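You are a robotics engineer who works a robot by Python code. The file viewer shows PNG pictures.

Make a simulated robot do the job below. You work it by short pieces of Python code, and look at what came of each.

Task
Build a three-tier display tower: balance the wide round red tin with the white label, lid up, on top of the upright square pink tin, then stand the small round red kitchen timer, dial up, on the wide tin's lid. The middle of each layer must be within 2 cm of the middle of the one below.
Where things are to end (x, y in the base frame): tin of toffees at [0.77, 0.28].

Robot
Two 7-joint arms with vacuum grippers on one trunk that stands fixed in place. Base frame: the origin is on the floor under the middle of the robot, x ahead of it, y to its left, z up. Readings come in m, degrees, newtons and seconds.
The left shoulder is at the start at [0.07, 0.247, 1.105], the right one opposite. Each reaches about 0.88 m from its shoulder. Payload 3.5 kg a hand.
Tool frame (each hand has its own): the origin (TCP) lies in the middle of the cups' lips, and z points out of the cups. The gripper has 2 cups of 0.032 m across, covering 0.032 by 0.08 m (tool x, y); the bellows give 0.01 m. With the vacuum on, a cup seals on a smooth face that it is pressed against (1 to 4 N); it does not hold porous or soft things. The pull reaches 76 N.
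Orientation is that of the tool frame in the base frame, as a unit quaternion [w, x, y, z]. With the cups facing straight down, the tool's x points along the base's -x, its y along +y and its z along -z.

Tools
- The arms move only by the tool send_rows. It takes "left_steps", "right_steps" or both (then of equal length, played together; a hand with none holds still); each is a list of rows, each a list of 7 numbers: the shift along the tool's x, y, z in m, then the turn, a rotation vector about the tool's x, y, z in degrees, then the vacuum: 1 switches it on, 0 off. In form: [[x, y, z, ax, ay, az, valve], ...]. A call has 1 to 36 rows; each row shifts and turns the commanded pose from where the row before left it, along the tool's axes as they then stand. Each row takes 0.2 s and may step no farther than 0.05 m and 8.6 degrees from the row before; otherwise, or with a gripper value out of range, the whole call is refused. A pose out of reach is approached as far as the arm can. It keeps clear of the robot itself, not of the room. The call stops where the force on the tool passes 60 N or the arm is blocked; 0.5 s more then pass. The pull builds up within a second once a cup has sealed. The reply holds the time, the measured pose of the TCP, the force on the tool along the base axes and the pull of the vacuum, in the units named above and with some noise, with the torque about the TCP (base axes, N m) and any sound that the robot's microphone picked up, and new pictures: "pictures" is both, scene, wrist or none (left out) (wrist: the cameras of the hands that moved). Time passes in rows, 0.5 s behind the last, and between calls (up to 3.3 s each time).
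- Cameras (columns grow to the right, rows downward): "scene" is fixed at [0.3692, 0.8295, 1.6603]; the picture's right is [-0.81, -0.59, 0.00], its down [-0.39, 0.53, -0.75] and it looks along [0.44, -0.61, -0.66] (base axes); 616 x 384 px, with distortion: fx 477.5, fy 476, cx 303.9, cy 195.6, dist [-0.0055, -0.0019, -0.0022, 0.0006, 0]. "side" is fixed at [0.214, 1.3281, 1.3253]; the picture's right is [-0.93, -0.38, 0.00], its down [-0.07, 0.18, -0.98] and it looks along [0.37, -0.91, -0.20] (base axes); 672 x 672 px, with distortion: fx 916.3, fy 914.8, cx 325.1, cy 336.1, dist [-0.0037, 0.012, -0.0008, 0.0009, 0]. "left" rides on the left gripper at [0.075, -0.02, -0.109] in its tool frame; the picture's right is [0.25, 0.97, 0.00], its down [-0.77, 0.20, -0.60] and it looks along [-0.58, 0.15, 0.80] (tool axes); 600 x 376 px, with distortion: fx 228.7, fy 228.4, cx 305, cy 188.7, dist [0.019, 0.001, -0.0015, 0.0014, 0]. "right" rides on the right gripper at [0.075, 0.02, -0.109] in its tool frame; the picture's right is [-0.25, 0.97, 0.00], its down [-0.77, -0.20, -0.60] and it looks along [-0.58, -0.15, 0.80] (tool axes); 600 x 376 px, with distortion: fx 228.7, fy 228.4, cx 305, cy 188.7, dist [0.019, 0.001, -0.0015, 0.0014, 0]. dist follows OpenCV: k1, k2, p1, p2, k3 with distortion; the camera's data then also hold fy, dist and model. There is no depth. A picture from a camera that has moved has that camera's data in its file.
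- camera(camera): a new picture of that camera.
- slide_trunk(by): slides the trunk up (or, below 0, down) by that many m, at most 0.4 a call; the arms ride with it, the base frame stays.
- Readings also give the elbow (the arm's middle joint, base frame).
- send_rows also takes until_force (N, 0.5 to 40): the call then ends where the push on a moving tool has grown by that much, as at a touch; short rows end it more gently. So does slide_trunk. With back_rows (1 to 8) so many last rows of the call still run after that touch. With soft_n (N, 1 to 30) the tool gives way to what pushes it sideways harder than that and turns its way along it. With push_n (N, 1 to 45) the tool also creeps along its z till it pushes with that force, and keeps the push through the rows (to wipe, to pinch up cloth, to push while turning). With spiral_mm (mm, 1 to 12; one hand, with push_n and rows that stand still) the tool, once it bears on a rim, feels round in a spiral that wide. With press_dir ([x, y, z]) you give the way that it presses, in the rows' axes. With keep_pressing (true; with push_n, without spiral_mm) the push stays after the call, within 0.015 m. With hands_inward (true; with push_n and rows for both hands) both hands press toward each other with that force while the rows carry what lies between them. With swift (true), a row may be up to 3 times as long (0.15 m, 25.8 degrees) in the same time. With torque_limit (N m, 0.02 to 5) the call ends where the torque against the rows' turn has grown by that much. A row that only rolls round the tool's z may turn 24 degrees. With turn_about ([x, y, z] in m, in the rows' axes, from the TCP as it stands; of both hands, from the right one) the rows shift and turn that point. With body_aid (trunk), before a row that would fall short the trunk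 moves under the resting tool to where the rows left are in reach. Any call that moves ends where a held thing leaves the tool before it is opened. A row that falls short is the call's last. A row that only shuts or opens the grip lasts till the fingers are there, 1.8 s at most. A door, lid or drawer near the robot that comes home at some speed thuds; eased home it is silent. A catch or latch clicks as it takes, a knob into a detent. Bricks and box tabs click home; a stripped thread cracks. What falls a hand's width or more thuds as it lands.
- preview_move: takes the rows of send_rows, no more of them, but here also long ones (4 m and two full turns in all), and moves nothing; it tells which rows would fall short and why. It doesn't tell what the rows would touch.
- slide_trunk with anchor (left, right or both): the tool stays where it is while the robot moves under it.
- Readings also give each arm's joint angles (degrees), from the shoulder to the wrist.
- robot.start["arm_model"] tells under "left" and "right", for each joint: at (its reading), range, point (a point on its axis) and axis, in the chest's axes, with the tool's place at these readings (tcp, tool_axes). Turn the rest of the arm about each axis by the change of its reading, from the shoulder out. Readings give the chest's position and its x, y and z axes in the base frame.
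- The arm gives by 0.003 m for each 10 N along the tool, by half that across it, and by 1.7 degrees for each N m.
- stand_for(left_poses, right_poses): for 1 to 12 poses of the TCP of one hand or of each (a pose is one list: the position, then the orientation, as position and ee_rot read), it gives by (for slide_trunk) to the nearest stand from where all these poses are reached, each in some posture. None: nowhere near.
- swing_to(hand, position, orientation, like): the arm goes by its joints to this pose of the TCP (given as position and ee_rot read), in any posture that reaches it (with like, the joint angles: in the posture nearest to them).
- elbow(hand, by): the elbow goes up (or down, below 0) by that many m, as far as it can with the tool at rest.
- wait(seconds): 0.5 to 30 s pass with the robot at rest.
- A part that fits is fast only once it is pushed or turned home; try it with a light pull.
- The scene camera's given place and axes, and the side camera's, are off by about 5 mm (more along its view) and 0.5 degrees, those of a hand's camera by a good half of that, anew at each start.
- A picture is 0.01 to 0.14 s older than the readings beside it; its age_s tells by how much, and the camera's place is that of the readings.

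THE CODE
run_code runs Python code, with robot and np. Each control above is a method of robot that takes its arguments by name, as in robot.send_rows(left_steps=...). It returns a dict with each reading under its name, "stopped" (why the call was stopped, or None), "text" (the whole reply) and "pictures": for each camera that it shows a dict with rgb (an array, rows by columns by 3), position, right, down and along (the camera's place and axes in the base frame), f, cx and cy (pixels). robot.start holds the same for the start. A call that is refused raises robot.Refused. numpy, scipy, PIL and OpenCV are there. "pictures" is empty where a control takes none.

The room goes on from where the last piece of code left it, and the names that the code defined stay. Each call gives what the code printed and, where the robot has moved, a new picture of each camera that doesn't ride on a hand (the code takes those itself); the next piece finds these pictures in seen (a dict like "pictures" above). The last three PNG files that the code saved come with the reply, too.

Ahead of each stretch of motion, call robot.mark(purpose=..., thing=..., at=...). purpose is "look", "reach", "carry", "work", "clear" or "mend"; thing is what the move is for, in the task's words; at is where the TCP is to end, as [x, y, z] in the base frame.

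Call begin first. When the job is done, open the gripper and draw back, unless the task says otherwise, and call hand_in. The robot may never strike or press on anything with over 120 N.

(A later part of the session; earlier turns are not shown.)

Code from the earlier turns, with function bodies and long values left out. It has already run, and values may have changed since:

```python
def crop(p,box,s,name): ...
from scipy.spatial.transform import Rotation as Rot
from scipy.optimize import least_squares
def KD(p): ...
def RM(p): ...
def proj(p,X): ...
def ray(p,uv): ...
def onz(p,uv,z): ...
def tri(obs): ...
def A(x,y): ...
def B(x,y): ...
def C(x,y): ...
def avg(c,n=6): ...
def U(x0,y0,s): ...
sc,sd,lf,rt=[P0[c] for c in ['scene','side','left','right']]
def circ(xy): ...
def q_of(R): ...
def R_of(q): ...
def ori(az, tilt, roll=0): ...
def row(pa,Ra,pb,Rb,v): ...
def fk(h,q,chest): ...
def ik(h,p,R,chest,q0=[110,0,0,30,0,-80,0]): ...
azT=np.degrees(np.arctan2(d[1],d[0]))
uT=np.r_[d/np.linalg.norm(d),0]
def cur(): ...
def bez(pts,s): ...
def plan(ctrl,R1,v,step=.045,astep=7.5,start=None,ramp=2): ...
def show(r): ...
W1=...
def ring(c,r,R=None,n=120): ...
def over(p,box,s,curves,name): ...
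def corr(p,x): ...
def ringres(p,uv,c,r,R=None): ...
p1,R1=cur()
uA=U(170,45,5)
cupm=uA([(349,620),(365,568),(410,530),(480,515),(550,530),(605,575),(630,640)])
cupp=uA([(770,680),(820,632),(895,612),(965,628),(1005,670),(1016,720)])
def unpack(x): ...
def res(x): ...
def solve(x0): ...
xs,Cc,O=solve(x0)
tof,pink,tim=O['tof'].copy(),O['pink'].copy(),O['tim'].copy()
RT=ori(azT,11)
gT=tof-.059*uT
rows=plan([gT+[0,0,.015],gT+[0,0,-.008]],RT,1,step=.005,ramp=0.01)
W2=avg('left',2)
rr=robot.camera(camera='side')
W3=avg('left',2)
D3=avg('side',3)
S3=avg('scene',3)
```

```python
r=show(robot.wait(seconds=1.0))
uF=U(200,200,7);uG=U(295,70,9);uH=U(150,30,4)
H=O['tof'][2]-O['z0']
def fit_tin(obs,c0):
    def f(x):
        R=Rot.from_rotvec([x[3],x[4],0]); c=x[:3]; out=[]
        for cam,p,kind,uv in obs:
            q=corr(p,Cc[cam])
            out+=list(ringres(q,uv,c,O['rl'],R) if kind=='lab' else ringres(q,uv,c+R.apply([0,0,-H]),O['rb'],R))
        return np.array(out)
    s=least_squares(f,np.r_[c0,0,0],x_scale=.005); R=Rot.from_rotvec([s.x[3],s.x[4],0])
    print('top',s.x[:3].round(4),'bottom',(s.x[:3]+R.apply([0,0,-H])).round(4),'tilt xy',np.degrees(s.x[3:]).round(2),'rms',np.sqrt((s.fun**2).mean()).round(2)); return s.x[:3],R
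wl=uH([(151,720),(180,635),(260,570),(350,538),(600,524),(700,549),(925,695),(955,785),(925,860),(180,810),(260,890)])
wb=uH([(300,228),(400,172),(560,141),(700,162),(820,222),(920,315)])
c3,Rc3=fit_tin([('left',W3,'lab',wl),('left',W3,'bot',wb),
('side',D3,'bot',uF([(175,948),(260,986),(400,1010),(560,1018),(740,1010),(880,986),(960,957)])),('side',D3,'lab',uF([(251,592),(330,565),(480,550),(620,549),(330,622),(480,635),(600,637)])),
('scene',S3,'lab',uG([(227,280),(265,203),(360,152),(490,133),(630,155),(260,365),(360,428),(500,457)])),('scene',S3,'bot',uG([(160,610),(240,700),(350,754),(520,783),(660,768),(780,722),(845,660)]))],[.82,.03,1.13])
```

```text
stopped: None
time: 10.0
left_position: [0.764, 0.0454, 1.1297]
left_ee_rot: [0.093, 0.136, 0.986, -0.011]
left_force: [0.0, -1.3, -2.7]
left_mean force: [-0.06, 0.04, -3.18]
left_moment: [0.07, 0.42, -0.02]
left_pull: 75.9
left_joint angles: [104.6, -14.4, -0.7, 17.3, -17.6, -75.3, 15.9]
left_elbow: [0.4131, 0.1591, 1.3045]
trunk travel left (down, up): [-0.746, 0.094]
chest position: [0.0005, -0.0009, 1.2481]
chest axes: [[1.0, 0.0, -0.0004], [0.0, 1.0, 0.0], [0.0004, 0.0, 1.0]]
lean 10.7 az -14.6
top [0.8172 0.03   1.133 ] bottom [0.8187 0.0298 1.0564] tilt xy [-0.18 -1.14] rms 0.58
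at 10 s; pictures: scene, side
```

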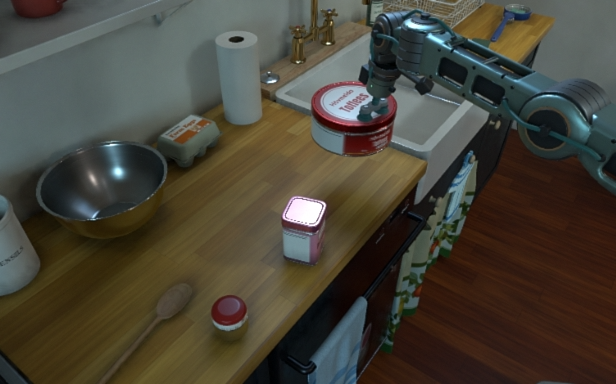

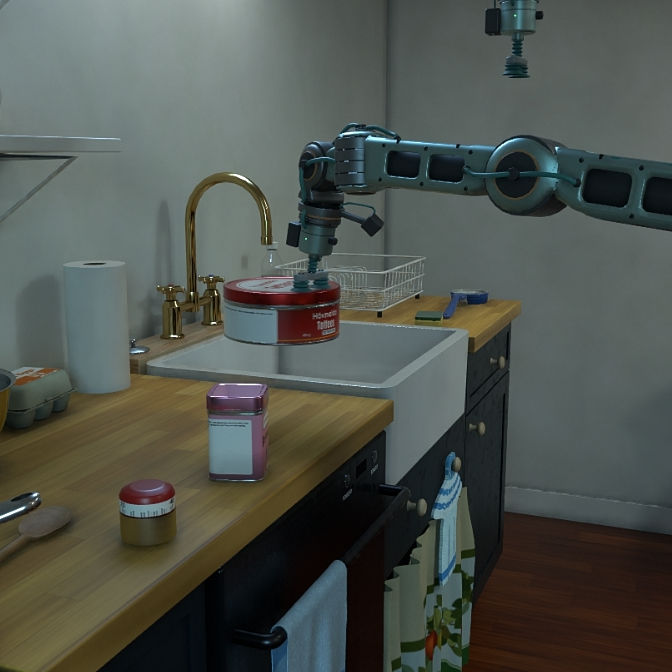

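```python
W3b=avg('left',4)
# camera in tool frame
p,R=cur()
def in_tool(W,p,R):
    q=dict(W); q['position']=R.inv().apply(W['position']-p)
    for k in ['right','down','along']: q[k]=R.inv().apply(W[k])
    return q
WT=in_tool(W1,p1,R1); print(WT['position'],in_tool(W3b,p,R)['position'])
WTc=corr(WT,Cc['left'])
def fitcups(cm,cp,b1,b2,hb=None,ang=None):
    def f(x):
        Rr=Rot.from_rotvec([0,np.radians(ang),0]); c=x[:3]; h=x[3] if hb is None else hb
        return np.r_[ringres(WTc,cm,c+Rr.apply([0,-.024,0]),.016,Rr),ringres(WTc,cp,c+Rr.apply([0,.024,0]),.016,Rr),
          2*(proj(WTc,c+Rr.apply([0,-.024,-h]))[0]-b1),2*(proj(WTc,c+Rr.apply([0,.024,-h]))[0]-b2)]
    s=least_squares(f,[0,0,0,.028],x_scale=.005); return s.x.round(4),np.sqrt((s.fun**2).mean()).round(2)
a=fitcups(cupm,cupp,uA((457,796)),uA((918,880)),ang=0);print('free',a)
for ang in [0,8,9.6,11]:
    print('hang',ang,fitcups(uH([(356,550),(385,497),(460,475),(540,495),(590,570)]),uH([(692,625),(735,578),(820,554),(890,578),(914,630)]),uH((441,721)),uH((815,790)),a[0][3],ang))
print('table',fitcups(uH([(353,553),(383,501),(460,479),(540,499),(591,575)]),uH([(692,630),(735,583),(820,559),(892,583),(917,635)]),uH((438,728)),uH((817,798)),a[0][3],10))
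crop(W3b,(225,135,390,245),7,'a.png');crop(W1,(225,135,390,245),7,'b.png');crop(W2,(225,135,390,245),7,'c.png')
```

```text
[ 0.07304144 -0.0191182  -0.11019189] [ 0.07472652 -0.01845462 -0.10993141]
free (array([0.    , 0.    , 0.    , 0.0269]), np.float64(0.57))
hang 0 (array([ 0.0015, -0.0001, -0.0053,  0.028 ]), np.float64(2.36))
hang 8 (array([ 0.003 ,  0.0002, -0.0039,  0.028 ]), np.float64(0.81))
hang 9.6 (array([ 0.0033,  0.0002, -0.0037,  0.028 ]), np.float64(0.63))
hang 11 (array([ 0.0036,  0.0003, -0.0035,  0.028 ]), np.float64(0.56))
table (array([ 0.0036,  0.0001, -0.0051,  0.028 ]), np.float64(0.57))
at 10 s; pictures: a.png, b.png, c.png
```

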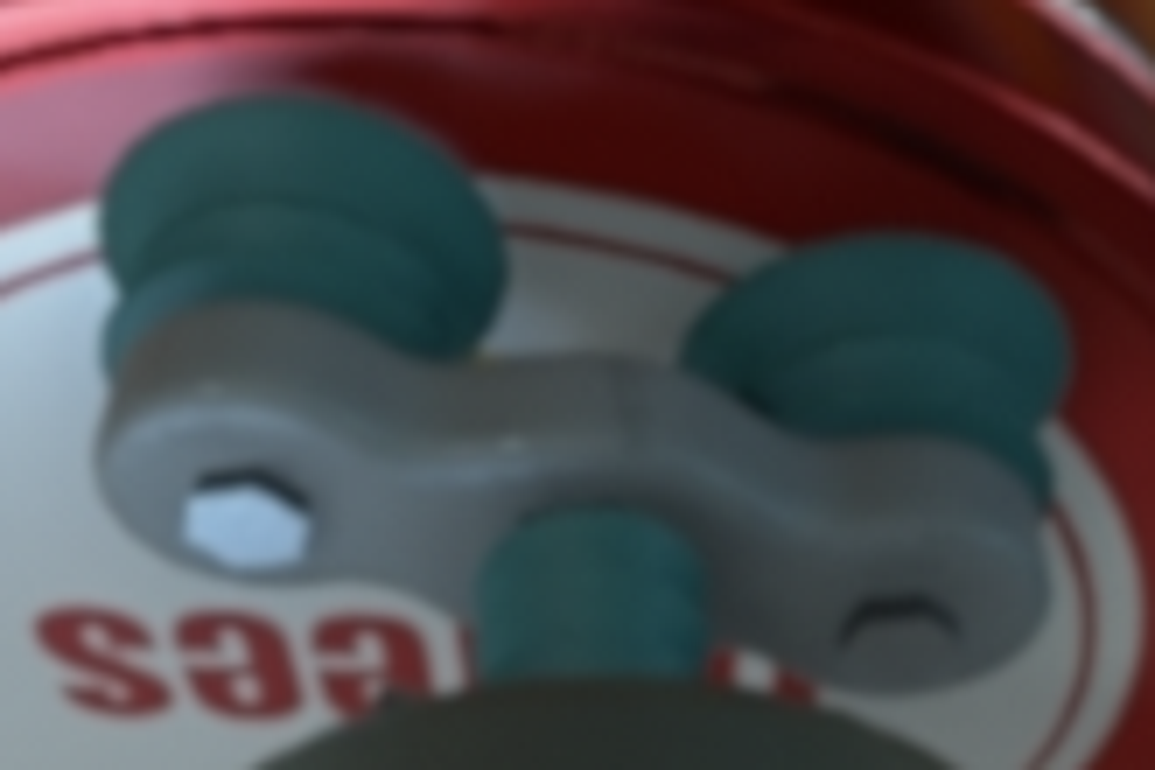

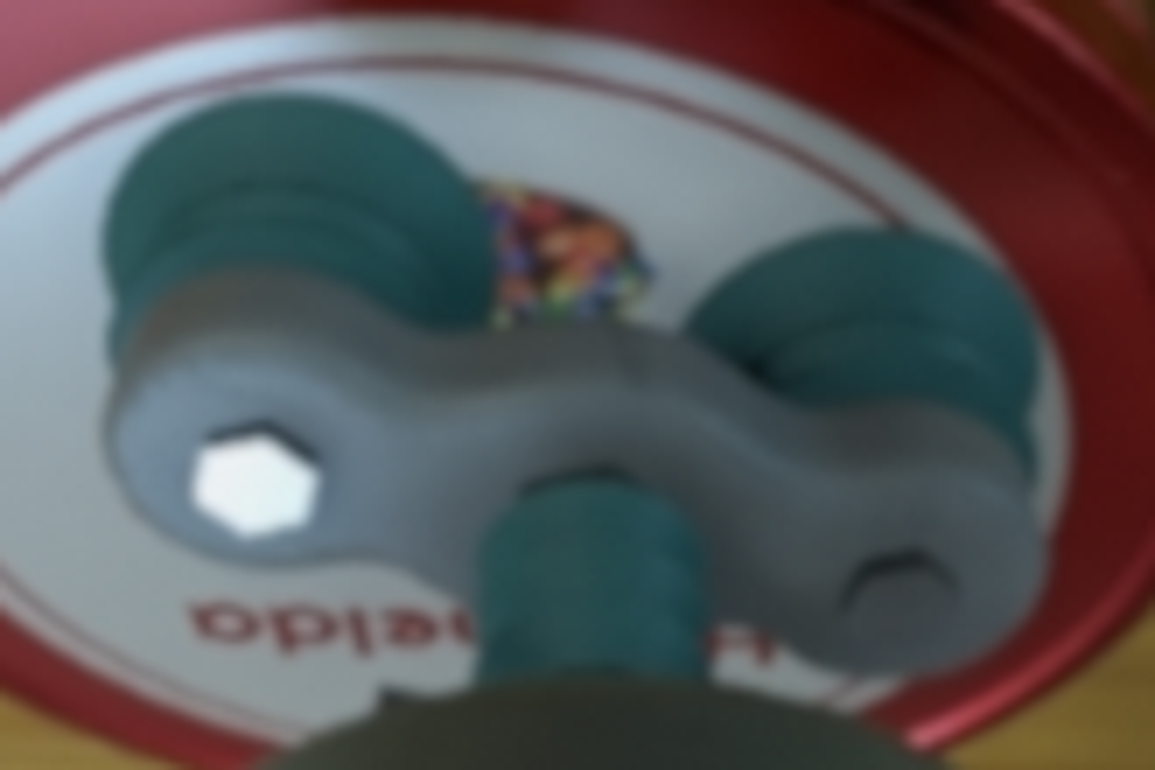

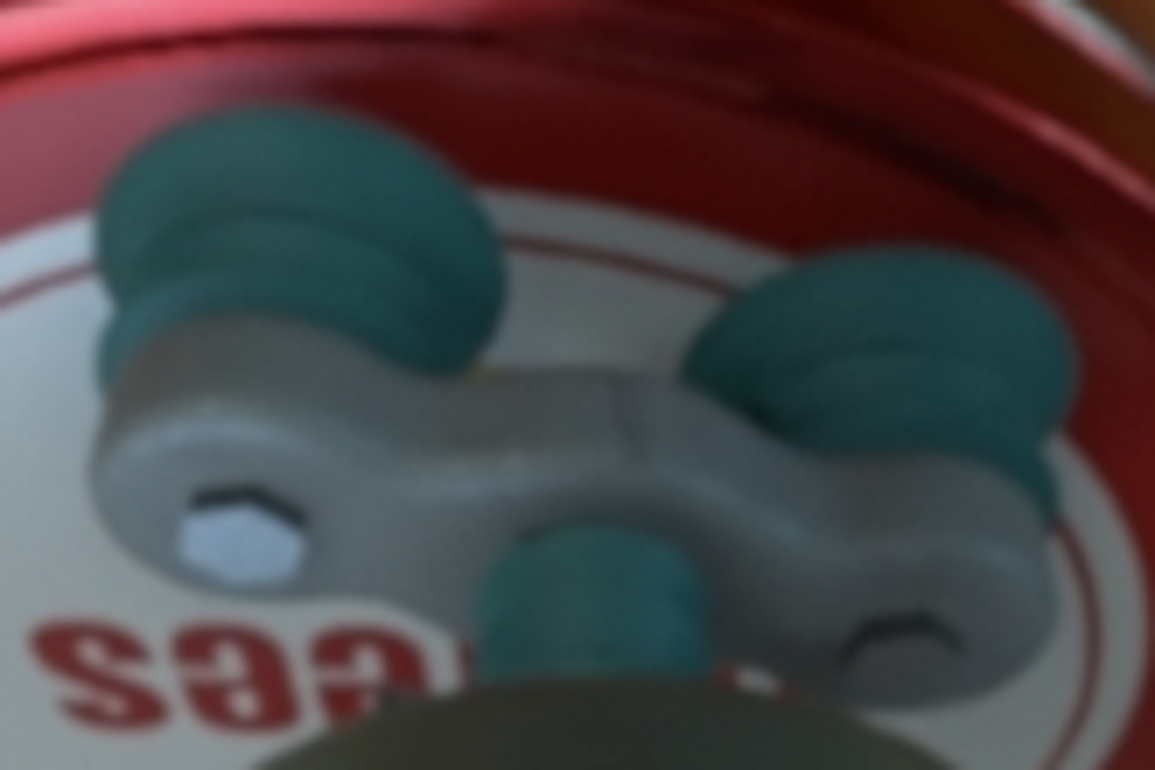

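```python
Mn=np.array([[.2538,.9673,0],[-.771,.2022,-.6039],[-.5841,.1533,.797]]); u_,s_,vt_=np.linalg.svd(Mn); Mn=u_@vt_; pn=np.array([.075,-.0197,-.109])
def tool_from(W):
    R=Rot.from_matrix(RM(W).T@Mn); return W['position']-R.apply(pn),R
print(tool_from(lf)[0],tool_from(W1)[0],p1,tool_from(W3b)[0],cur()[0])
p1,R1=tool_from(W1)
xs,Cc,O=solve(xs)
tof,pink,tim=O['tof'].copy(),O['pink'].copy(),O['tim'].copy(); H=O['tof'][2]-O['z0']
obs3=[('left',W3b,'lab',wl),('left',W3b,'bot',wb),
('side',D3,'bot',uF([(175,948),(260,986),(400,1010),(560,1018),(740,1010),(880,986),(960,957)])),('side',D3,'lab',uF([(251,592),(330,565),(480,550),(620,549),(330,622),(480,635),(600,637)])),
('scene',S3,'lab',uG([(227,280),(265,203),(360,152),(490,133),(630,155),(260,365),(360,428),(500,457)])),('scene',S3,'bot',uG([(160,610),(240,700),(350,754),(520,783),(660,768),(780,722),(845,660)]))]
c3,Rc3=fit_tin(obs3,c3); b3=c3+Rc3.apply([0,0,-H])
p,R=tool_from(W3b)
dR=Rot.from_euler('z',-9,degrees=True)*Rc3.inv()
pP=pink+dR.apply(p-b3); RP=dR*R
tgt=pP+[0,0,.012]
rows=plan([np.r_[tgt[:2],p[2]+.004],tgt],RP,1,step=.026,ramp=3,start=(p,R))
pv=robot.preview_move(left_steps=rows)['text']; print(len(rows),pv,pP)
if 'every row' in pv and np.linalg.norm(pink-[.769,.2766,1.0247])<.005:
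    robot.mark(purpose='carry',thing='wide round red tin',at=[float(x) for x in pP])
    r=show(robot.send_rows(left_steps=rows))
    W4=avg('left',5);D4=avg('side',3); S4=avg('scene',3)
    crop(W4,(150,30,450,280),4,'a.png');crop(D4,(150,280,330,500),5,'b.png'); crop(S4,(245,130,365,275),8,'c.png')
```

```text
[0.45009862 0.41660527 1.2773    ] [0.7617969  0.04571731 1.0168848 ] [0.7602 0.0455 1.0155] [0.76458188 0.04629999 1.13084849] [0.764  0.0454 1.1297]
rms 0.6763934899873828
tof [0.8228 0.0273 0.9902] [0.0007 0.0004 0.0007]
rl 0.0733 0.0003
candy [0.7829 0.0274 0.9897] [0.0011 0.0012 0.0011]
pink [0.77   0.2767 1.0256] [0.001 0.001 0.001]
tim [0.7662 0.5045 0.971 ] [0.0019 0.0024 0.0017]
rt 0.0193 0.0003
z0 0.9131 0.0011
rb 0.0932 0.0007
scene [ 0.5 -1.1 -0.1] [-0.08  0.    0.16]
side [ 0.8 -3.6 -3.5] [-0.22  0.04 -0.31]
left [-1.3 -0.1 -2.3] [0.08 0.18 0.3 ]
right [-0.9  3.3  0.9] [ 0.2   0.09 -0.15]
top [0.819  0.0302 1.1343] bottom [0.8204 0.0298 1.0572] tilt xy [-0.29 -1.04] rms 0.57
14 every row is in reach [0.71876094 0.30110904 1.10030651]
stopped: None
time: 13.5
left_position: [0.7208, 0.2988, 1.1107]
left_ee_rot: [0.085, 0.214, 0.973, -0.018]
left_force: [-0.4, 0.0, -3.6]
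left_moment: [0.12, 0.36, 0.01]
left_pull: 75.4
left_joint angles: [120.4, 0.8, -22.7, 55.9, -40.9, -50.1, -0.6]
left_elbow: [0.3917, 0.2633, 1.4053]
left joints allow a turn about the tool's z of: [210.0, -270.0]
trunk travel left (down, up): [-0.746, 0.094]
chest position: [0.0003, -0.0008, 1.2491]
chest axes: [[1.0, 0.0, -0.0003], [0.0, 1.0, 0.0001], [0.0003, -0.0001, 1.0]]
lean 10.0 az -24.4
at 13 s; pictures: scene, side, a.png, b.png, c.png
```

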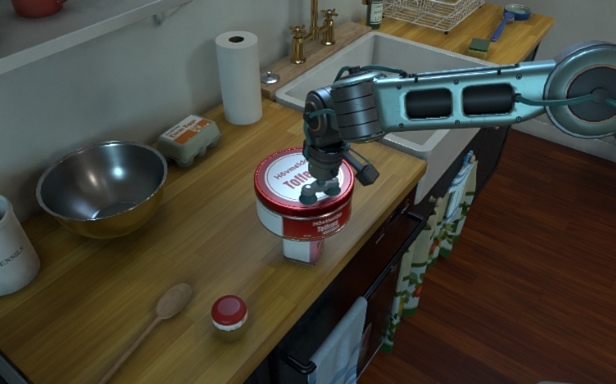

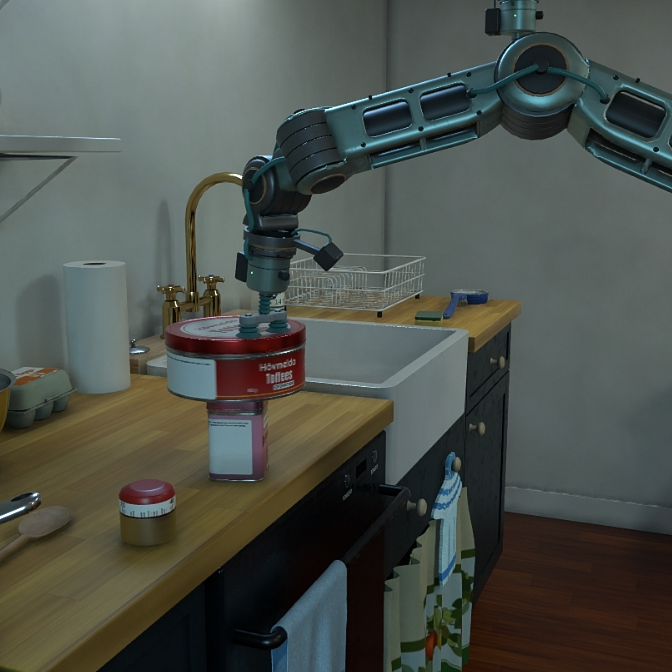

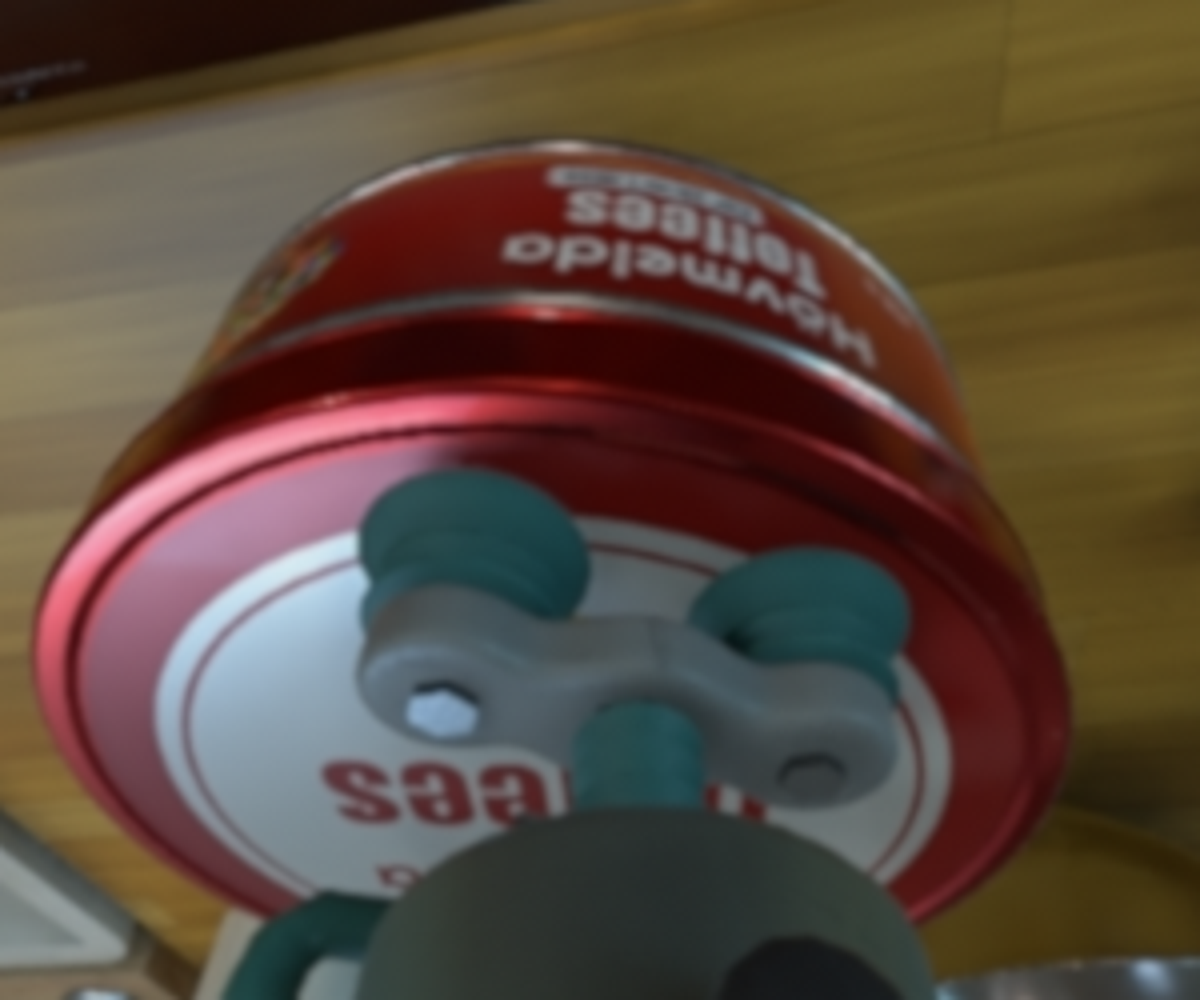

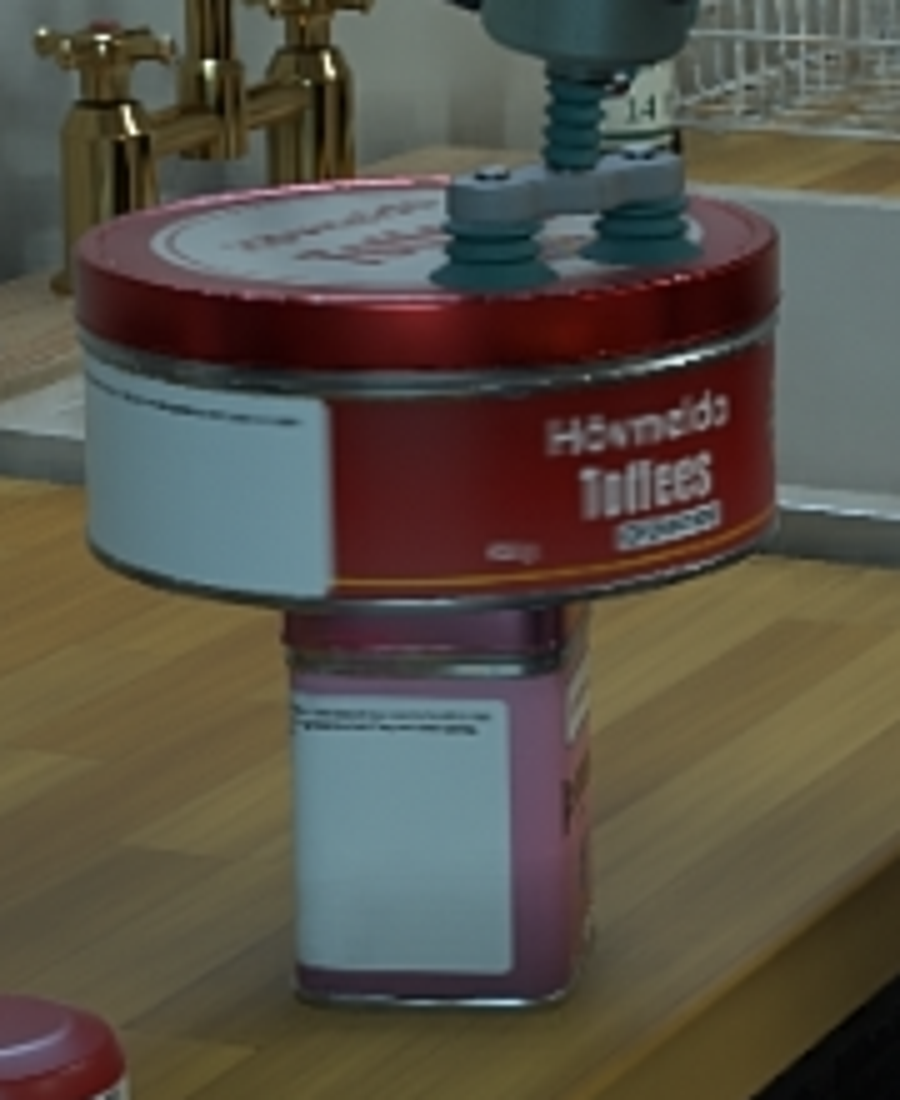

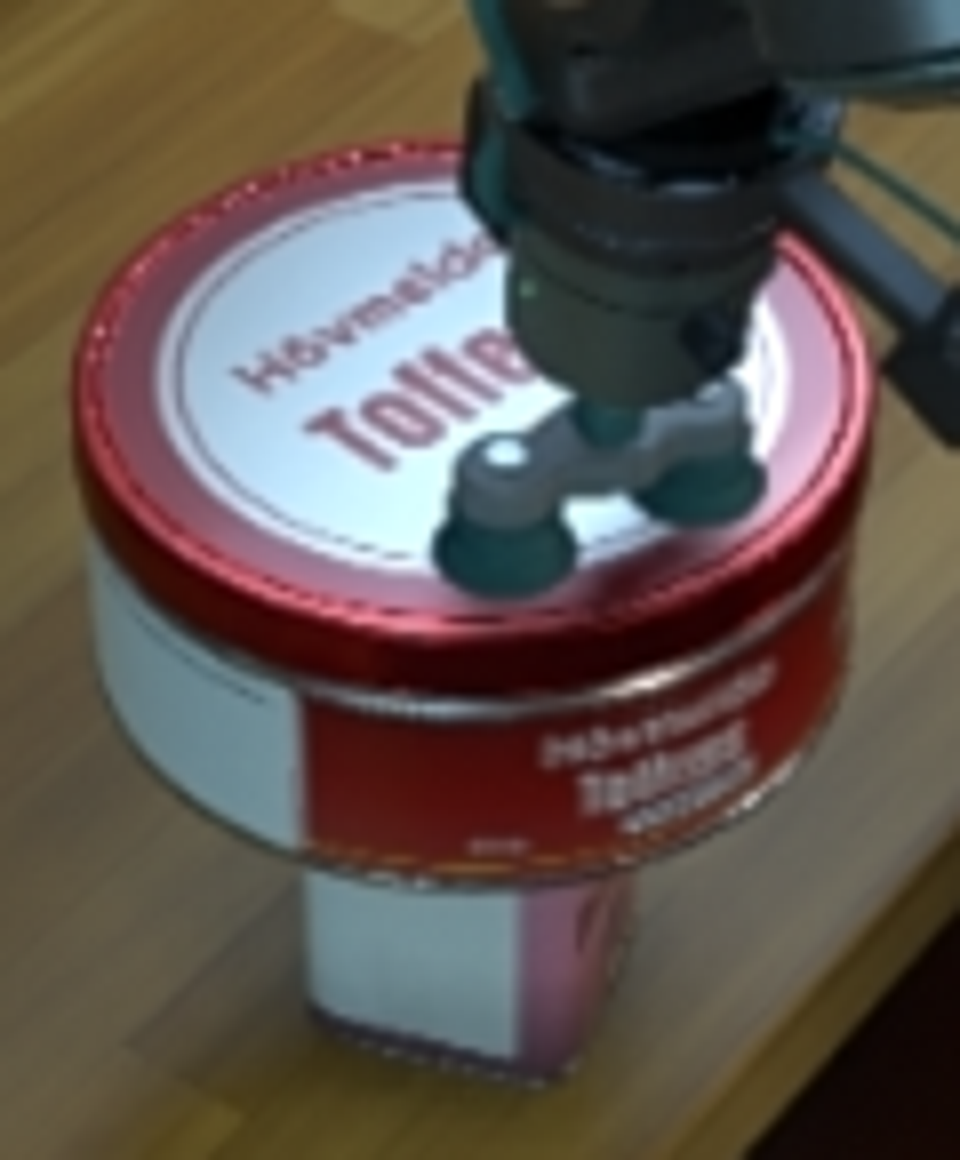

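```python
uI=U(150,280,5);uJ=U(245,130,8)
wl4=uH([(156,712),(185,630),(265,564),(355,532),(600,517),(700,541),(922,690),(950,778),(920,856),(185,802),(262,882)])
wb4=uH([(300,228),(400,171),(560,138),(700,160),(820,221),(920,315)])
obs4=[('left',W4,'lab',wl4),('left',W4,'bot',wb4),
('side',D4,'bot',uI([(95,552),(170,587),(280,608),(420,614),(560,604),(680,579),(760,545)])),('side',D4,'lab',uI([(149,243),(220,208),(330,193),(430,187),(220,274),(330,285),(420,286)])),
('scene',S4,'lab',uJ([(155,380),(190,283),(290,208),(440,178),(185,470),(280,545),(410,580),(796,370),(770,285)])),('scene',S4,'bot',uJ([(105,690),(180,790),(300,858),(470,890),(620,870),(750,808),(830,715)]))]
c4,Rc4=fit_tin(obs4,[.77,.277,1.11]); b4=c4+Rc4.apply([0,0,-H]); print('off',b4-pink)
c4b,Rc4b=fit_tin(obs4[2:],[.77,.277,1.11])
p,R=tool_from(W4); print(p)
WTc=corr(in_tool(W1,p1,R1),Cc['left'])
a=fitcups(cupm,cupp,uA((457,796)),uA((918,880)),ang=0);print('free',a)
for ang in [8,9,10,11]:
    print('hang',ang,fitcups(uH([(359,543),(388,490),(462,468),(540,488),(590,562)]),uH([(691,618),(735,571),(818,547),(887,571),(910,622)]),uH((443,711)),uH((813,777)),a[0][3],ang))
crop(W4,(0,0,600,376),2,'a.png')
```

```text
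top [0.7729 0.2749 1.1112] bottom [0.7731 0.2747 1.0341] tilt xy [-0.13 -0.11] rms 0.67
off [ 0.0030257  -0.00196051  0.00849971]
top [0.7718 0.2746 1.1115] bottom [0.7723 0.2741 1.0344] tilt xy [-0.38 -0.36] rms 0.53
[0.72146155 0.2995144  1.11031601]
free (array([0.0001, 0.    , 0.0002, 0.0269]), np.float64(0.63))
hang 8 (array([ 0.0031,  0.0002, -0.0017,  0.028 ]), np.float64(0.9))
hang 9 (array([ 0.0033,  0.0002, -0.0015,  0.028 ]), np.float64(0.83))
hang 10 (array([ 0.0035,  0.0002, -0.0014,  0.028 ]), np.float64(0.8))
hang 11 (array([ 0.0037,  0.0003, -0.0013,  0.028 ]), np.float64(0.81))
at 13 s; pictures: a.png
```

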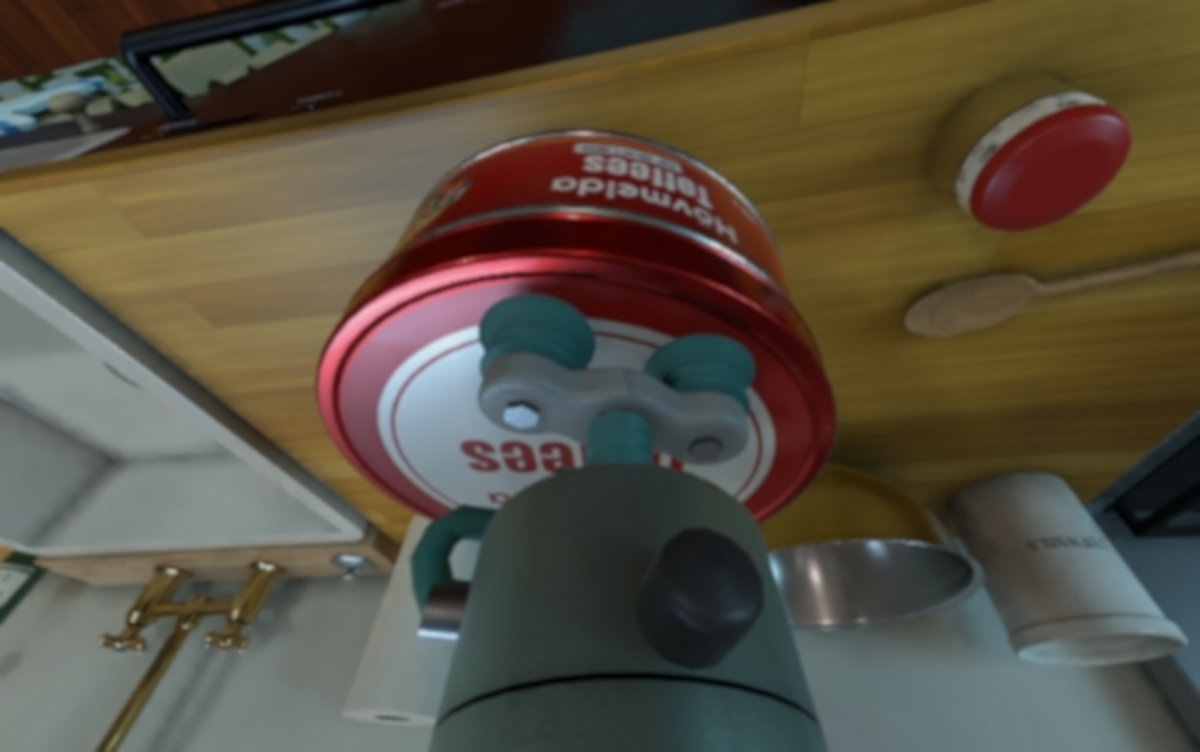

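```python
p,R=tool_from(W4)
def shifts(ds,R,v): return [[float(x) for x in R.inv().apply(d)]+[0,0,0,v] for d in ds]
rows=shifts([[-.0013,.0012,-.002],[-.0012,.0012,-.002],[0,0,-.0015]]+[[0,0,-.0008]]*10,R,1)
robot.mark(purpose='carry',thing='wide round red tin',at=[float(x) for x in p+[-.0025,.0024,-.009]])
r=show(robot.send_rows(left_steps=rows,until_force=2.2))
W5=avg('left',5);D5=avg('side',3); S5=avg('scene',3)
print(tool_from(W5)[0])
crop(W5,(150,30,450,280),4,'a.png');crop(D5,(150,280,330,500),5,'b.png'); crop(S5,(245,130,365,275),8,'c.png')
```

```text
stopped: stopped in row 6 (left hand): the force on the tool changed by as much as was asked; the commanded pose now lies on the row's line, as far along as the tool got
time: 15.3
left_position: [0.7182, 0.3023, 1.1047]
left_ee_rot: [0.086, 0.213, 0.973, -0.017]
left_force: [-0.3, -0.7, -2.0]
left_moment: [0.06, 0.36, -0.02]
left_pull: 75.8
left_joint angles: [120.4, 0.5, -23.4, 57.3, -40.8, -48.6, -1.2]
left_elbow: [0.3936, 0.262, 1.4063]
left joints allow a turn about the tool's z of: [210.0, -270.0]
trunk travel left (down, up): [-0.746, 0.094]
chest position: [0.0002, -0.0007, 1.2491]
chest axes: [[1.0, 0.0, -0.0002], [0.0, 1.0, 0.0], [0.0002, 0.0, 1.0]]
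stopped in row 6 (left hand): the force on the tool changed by as much as was asked; the commanded pose now lies on the row's line, as far along as the tool got
lean 10.1 az -23.5
[0.71742267 0.30193059 1.103489  ]
at 15 s; pictures: scene, side, a.png, b.png, c.png
```

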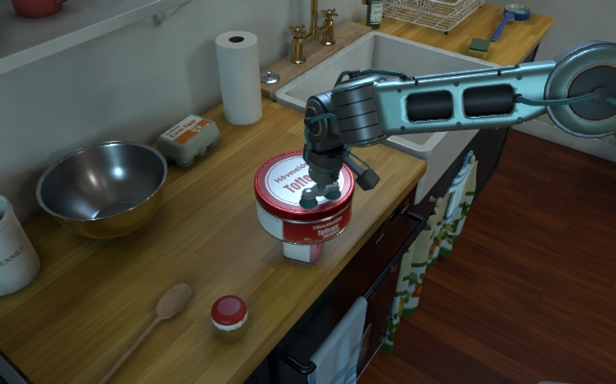

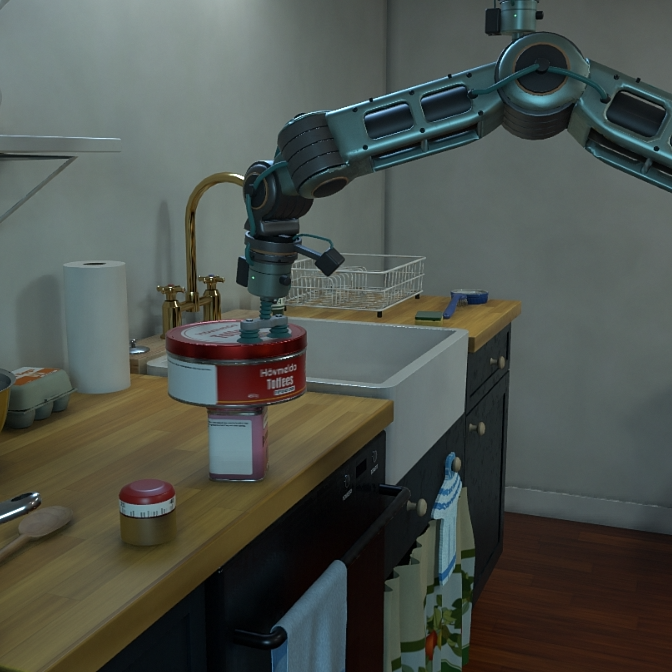

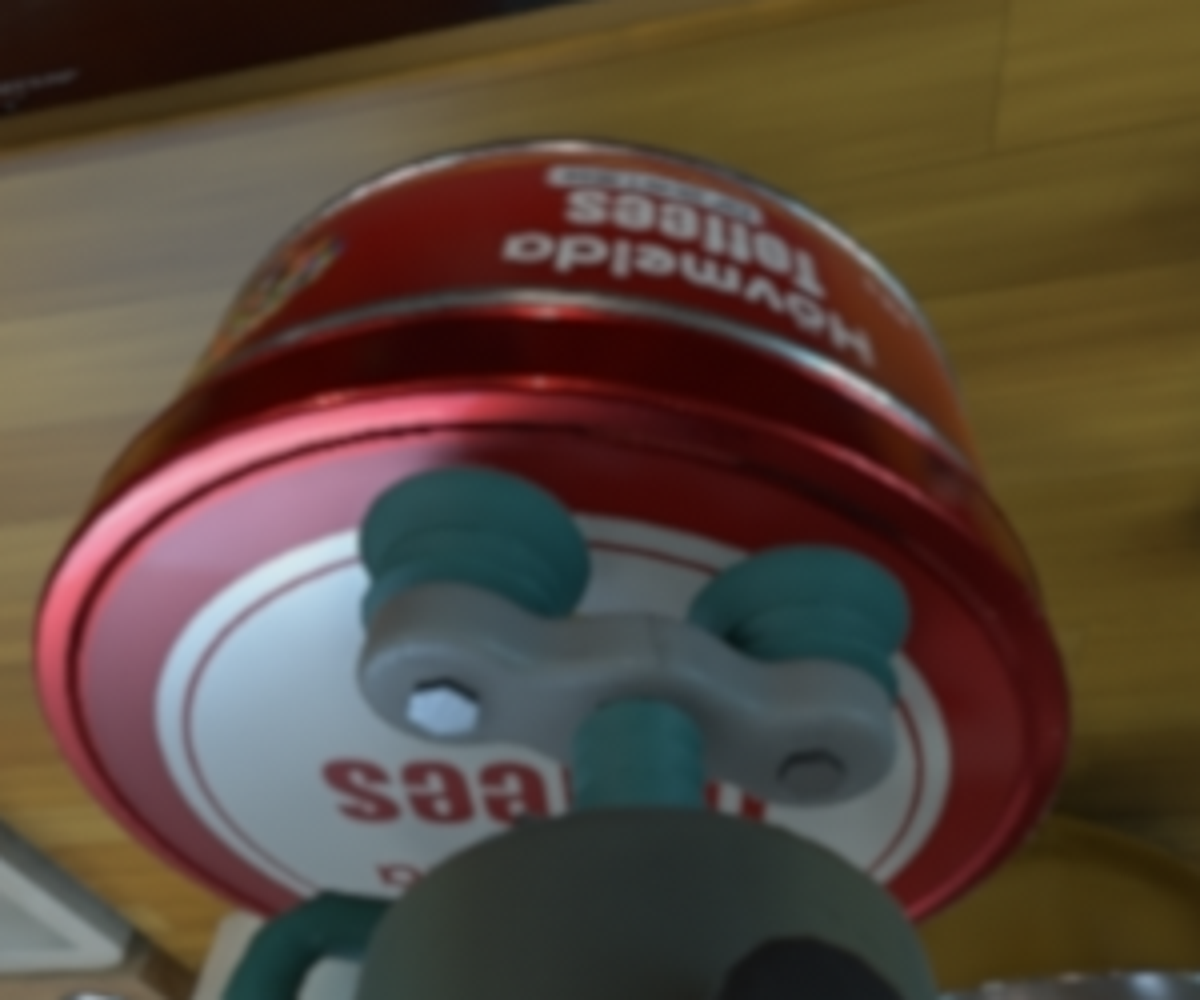

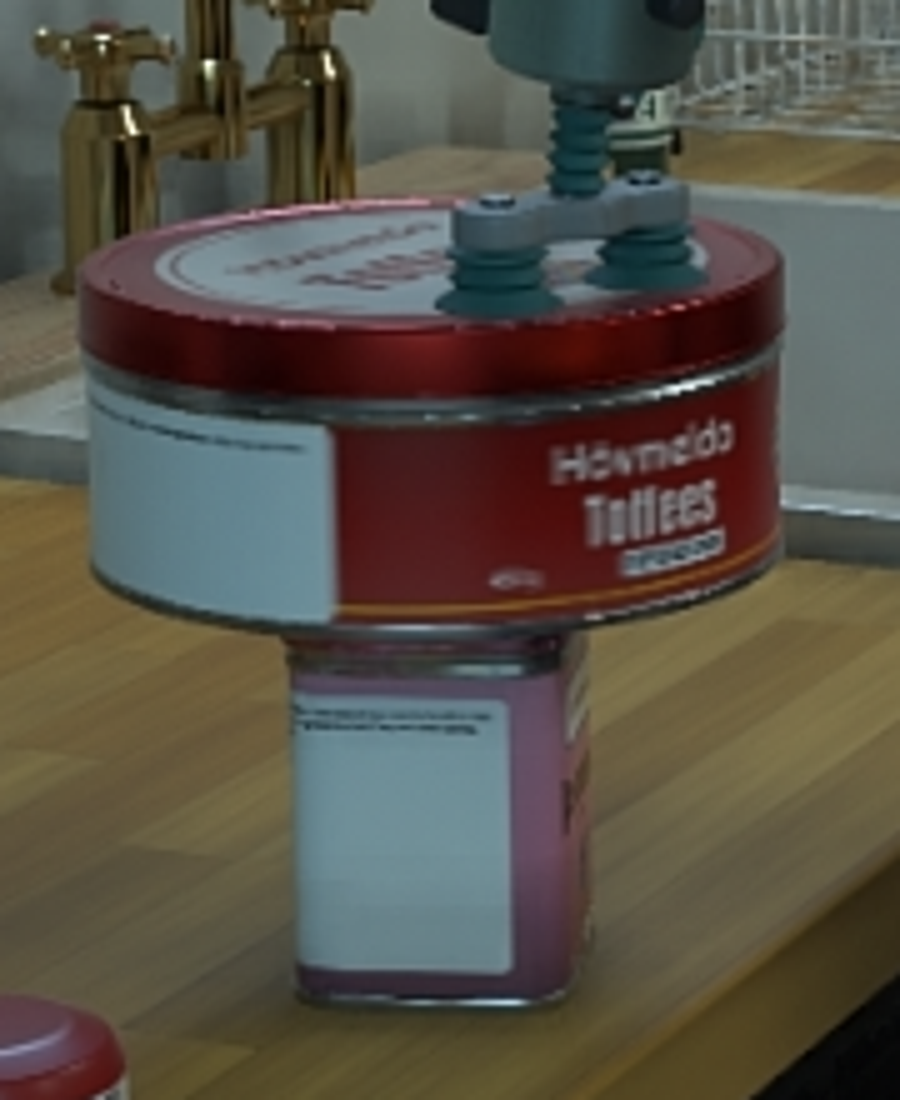

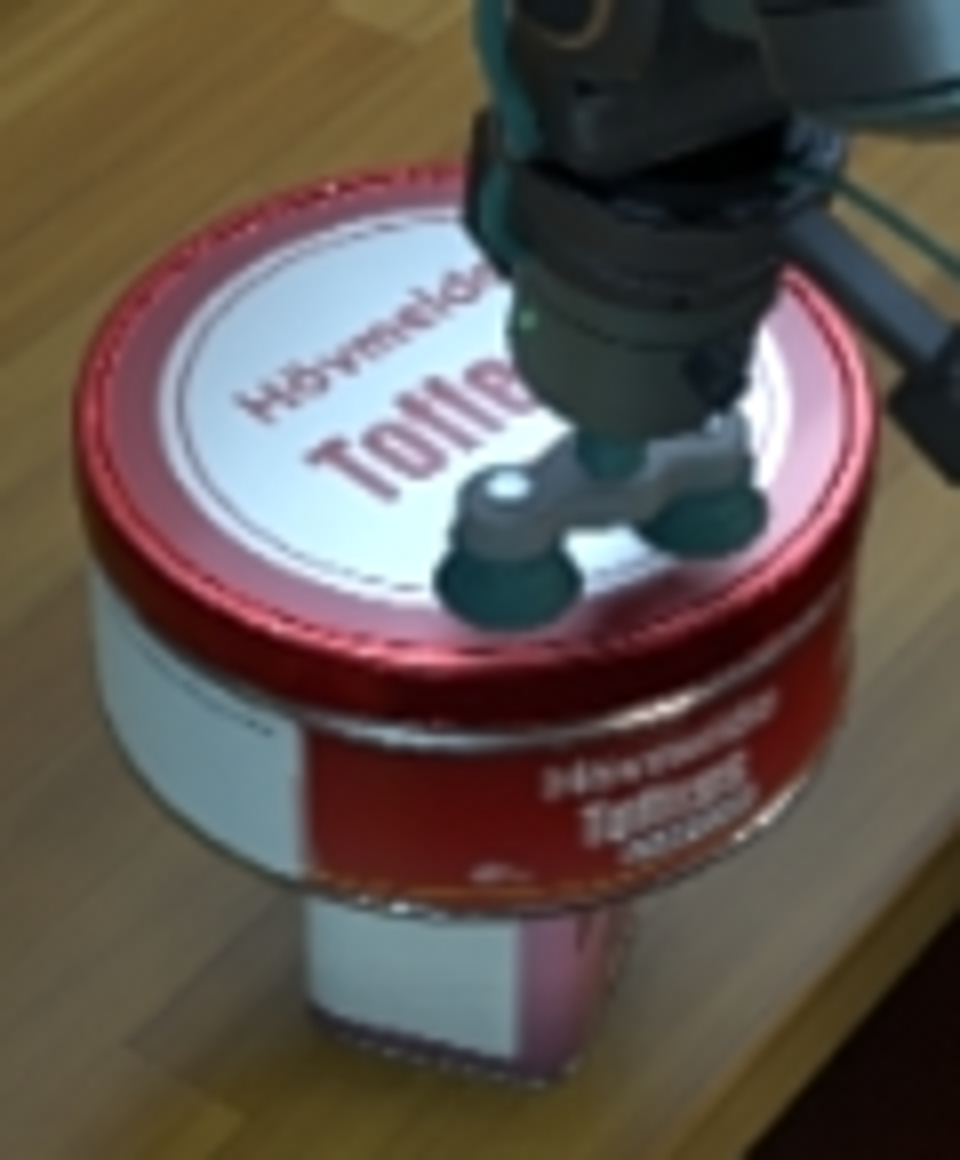

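```python
p,R=tool_from(W5)
rows=shifts([[0,0,-.0003],[0,0,0],[0,0,0],[0,0,.001],[0,0,.002],[0,0,.003],[0,0,.004]],R,0)
robot.mark(purpose='clear',thing='wide round red tin',at=[float(x) for x in p+[0,0,.01]])
r=show(robot.send_rows(left_steps=rows))
W6=avg('left',8);D6=avg('side',3); S6=avg('scene',3)
print(tool_from(W6)[0])
crop(W6,(460,25,580,130),9,'a.png');crop(D6,(150,280,330,500),5,'b.png'); crop(S6,(245,130,365,275),8,'c.png')
```

```text
stopped: None
time: 17.4
left_position: [0.7178, 0.302, 1.1147]
left_ee_rot: [0.086, 0.213, 0.973, -0.016]
left_force: [0.8, 0.3, 0.2]
left_moment: [0.03, 0.0, 0.03]
left_pull: 0.1
left_joint angles: [121.2, 0.7, -23.0, 56.9, -41.0, -49.8, -0.9]
left_elbow: [0.3906, 0.2612, 1.4119]
left joints allow a turn about the tool's z of: [210.0, -270.0]
trunk travel left (down, up): [-0.746, 0.094]
chest position: [0.0, -0.0007, 1.2491]
chest axes: [[1.0, 0.0, 0.0], [0.0, 1.0, 0.0], [0.0, 0.0, 1.0]]
lean 10.0 az -22.9
[0.71857729 0.30142439 1.11486433]
at 17 s; pictures: scene, side, a.png, b.png, c.png
```

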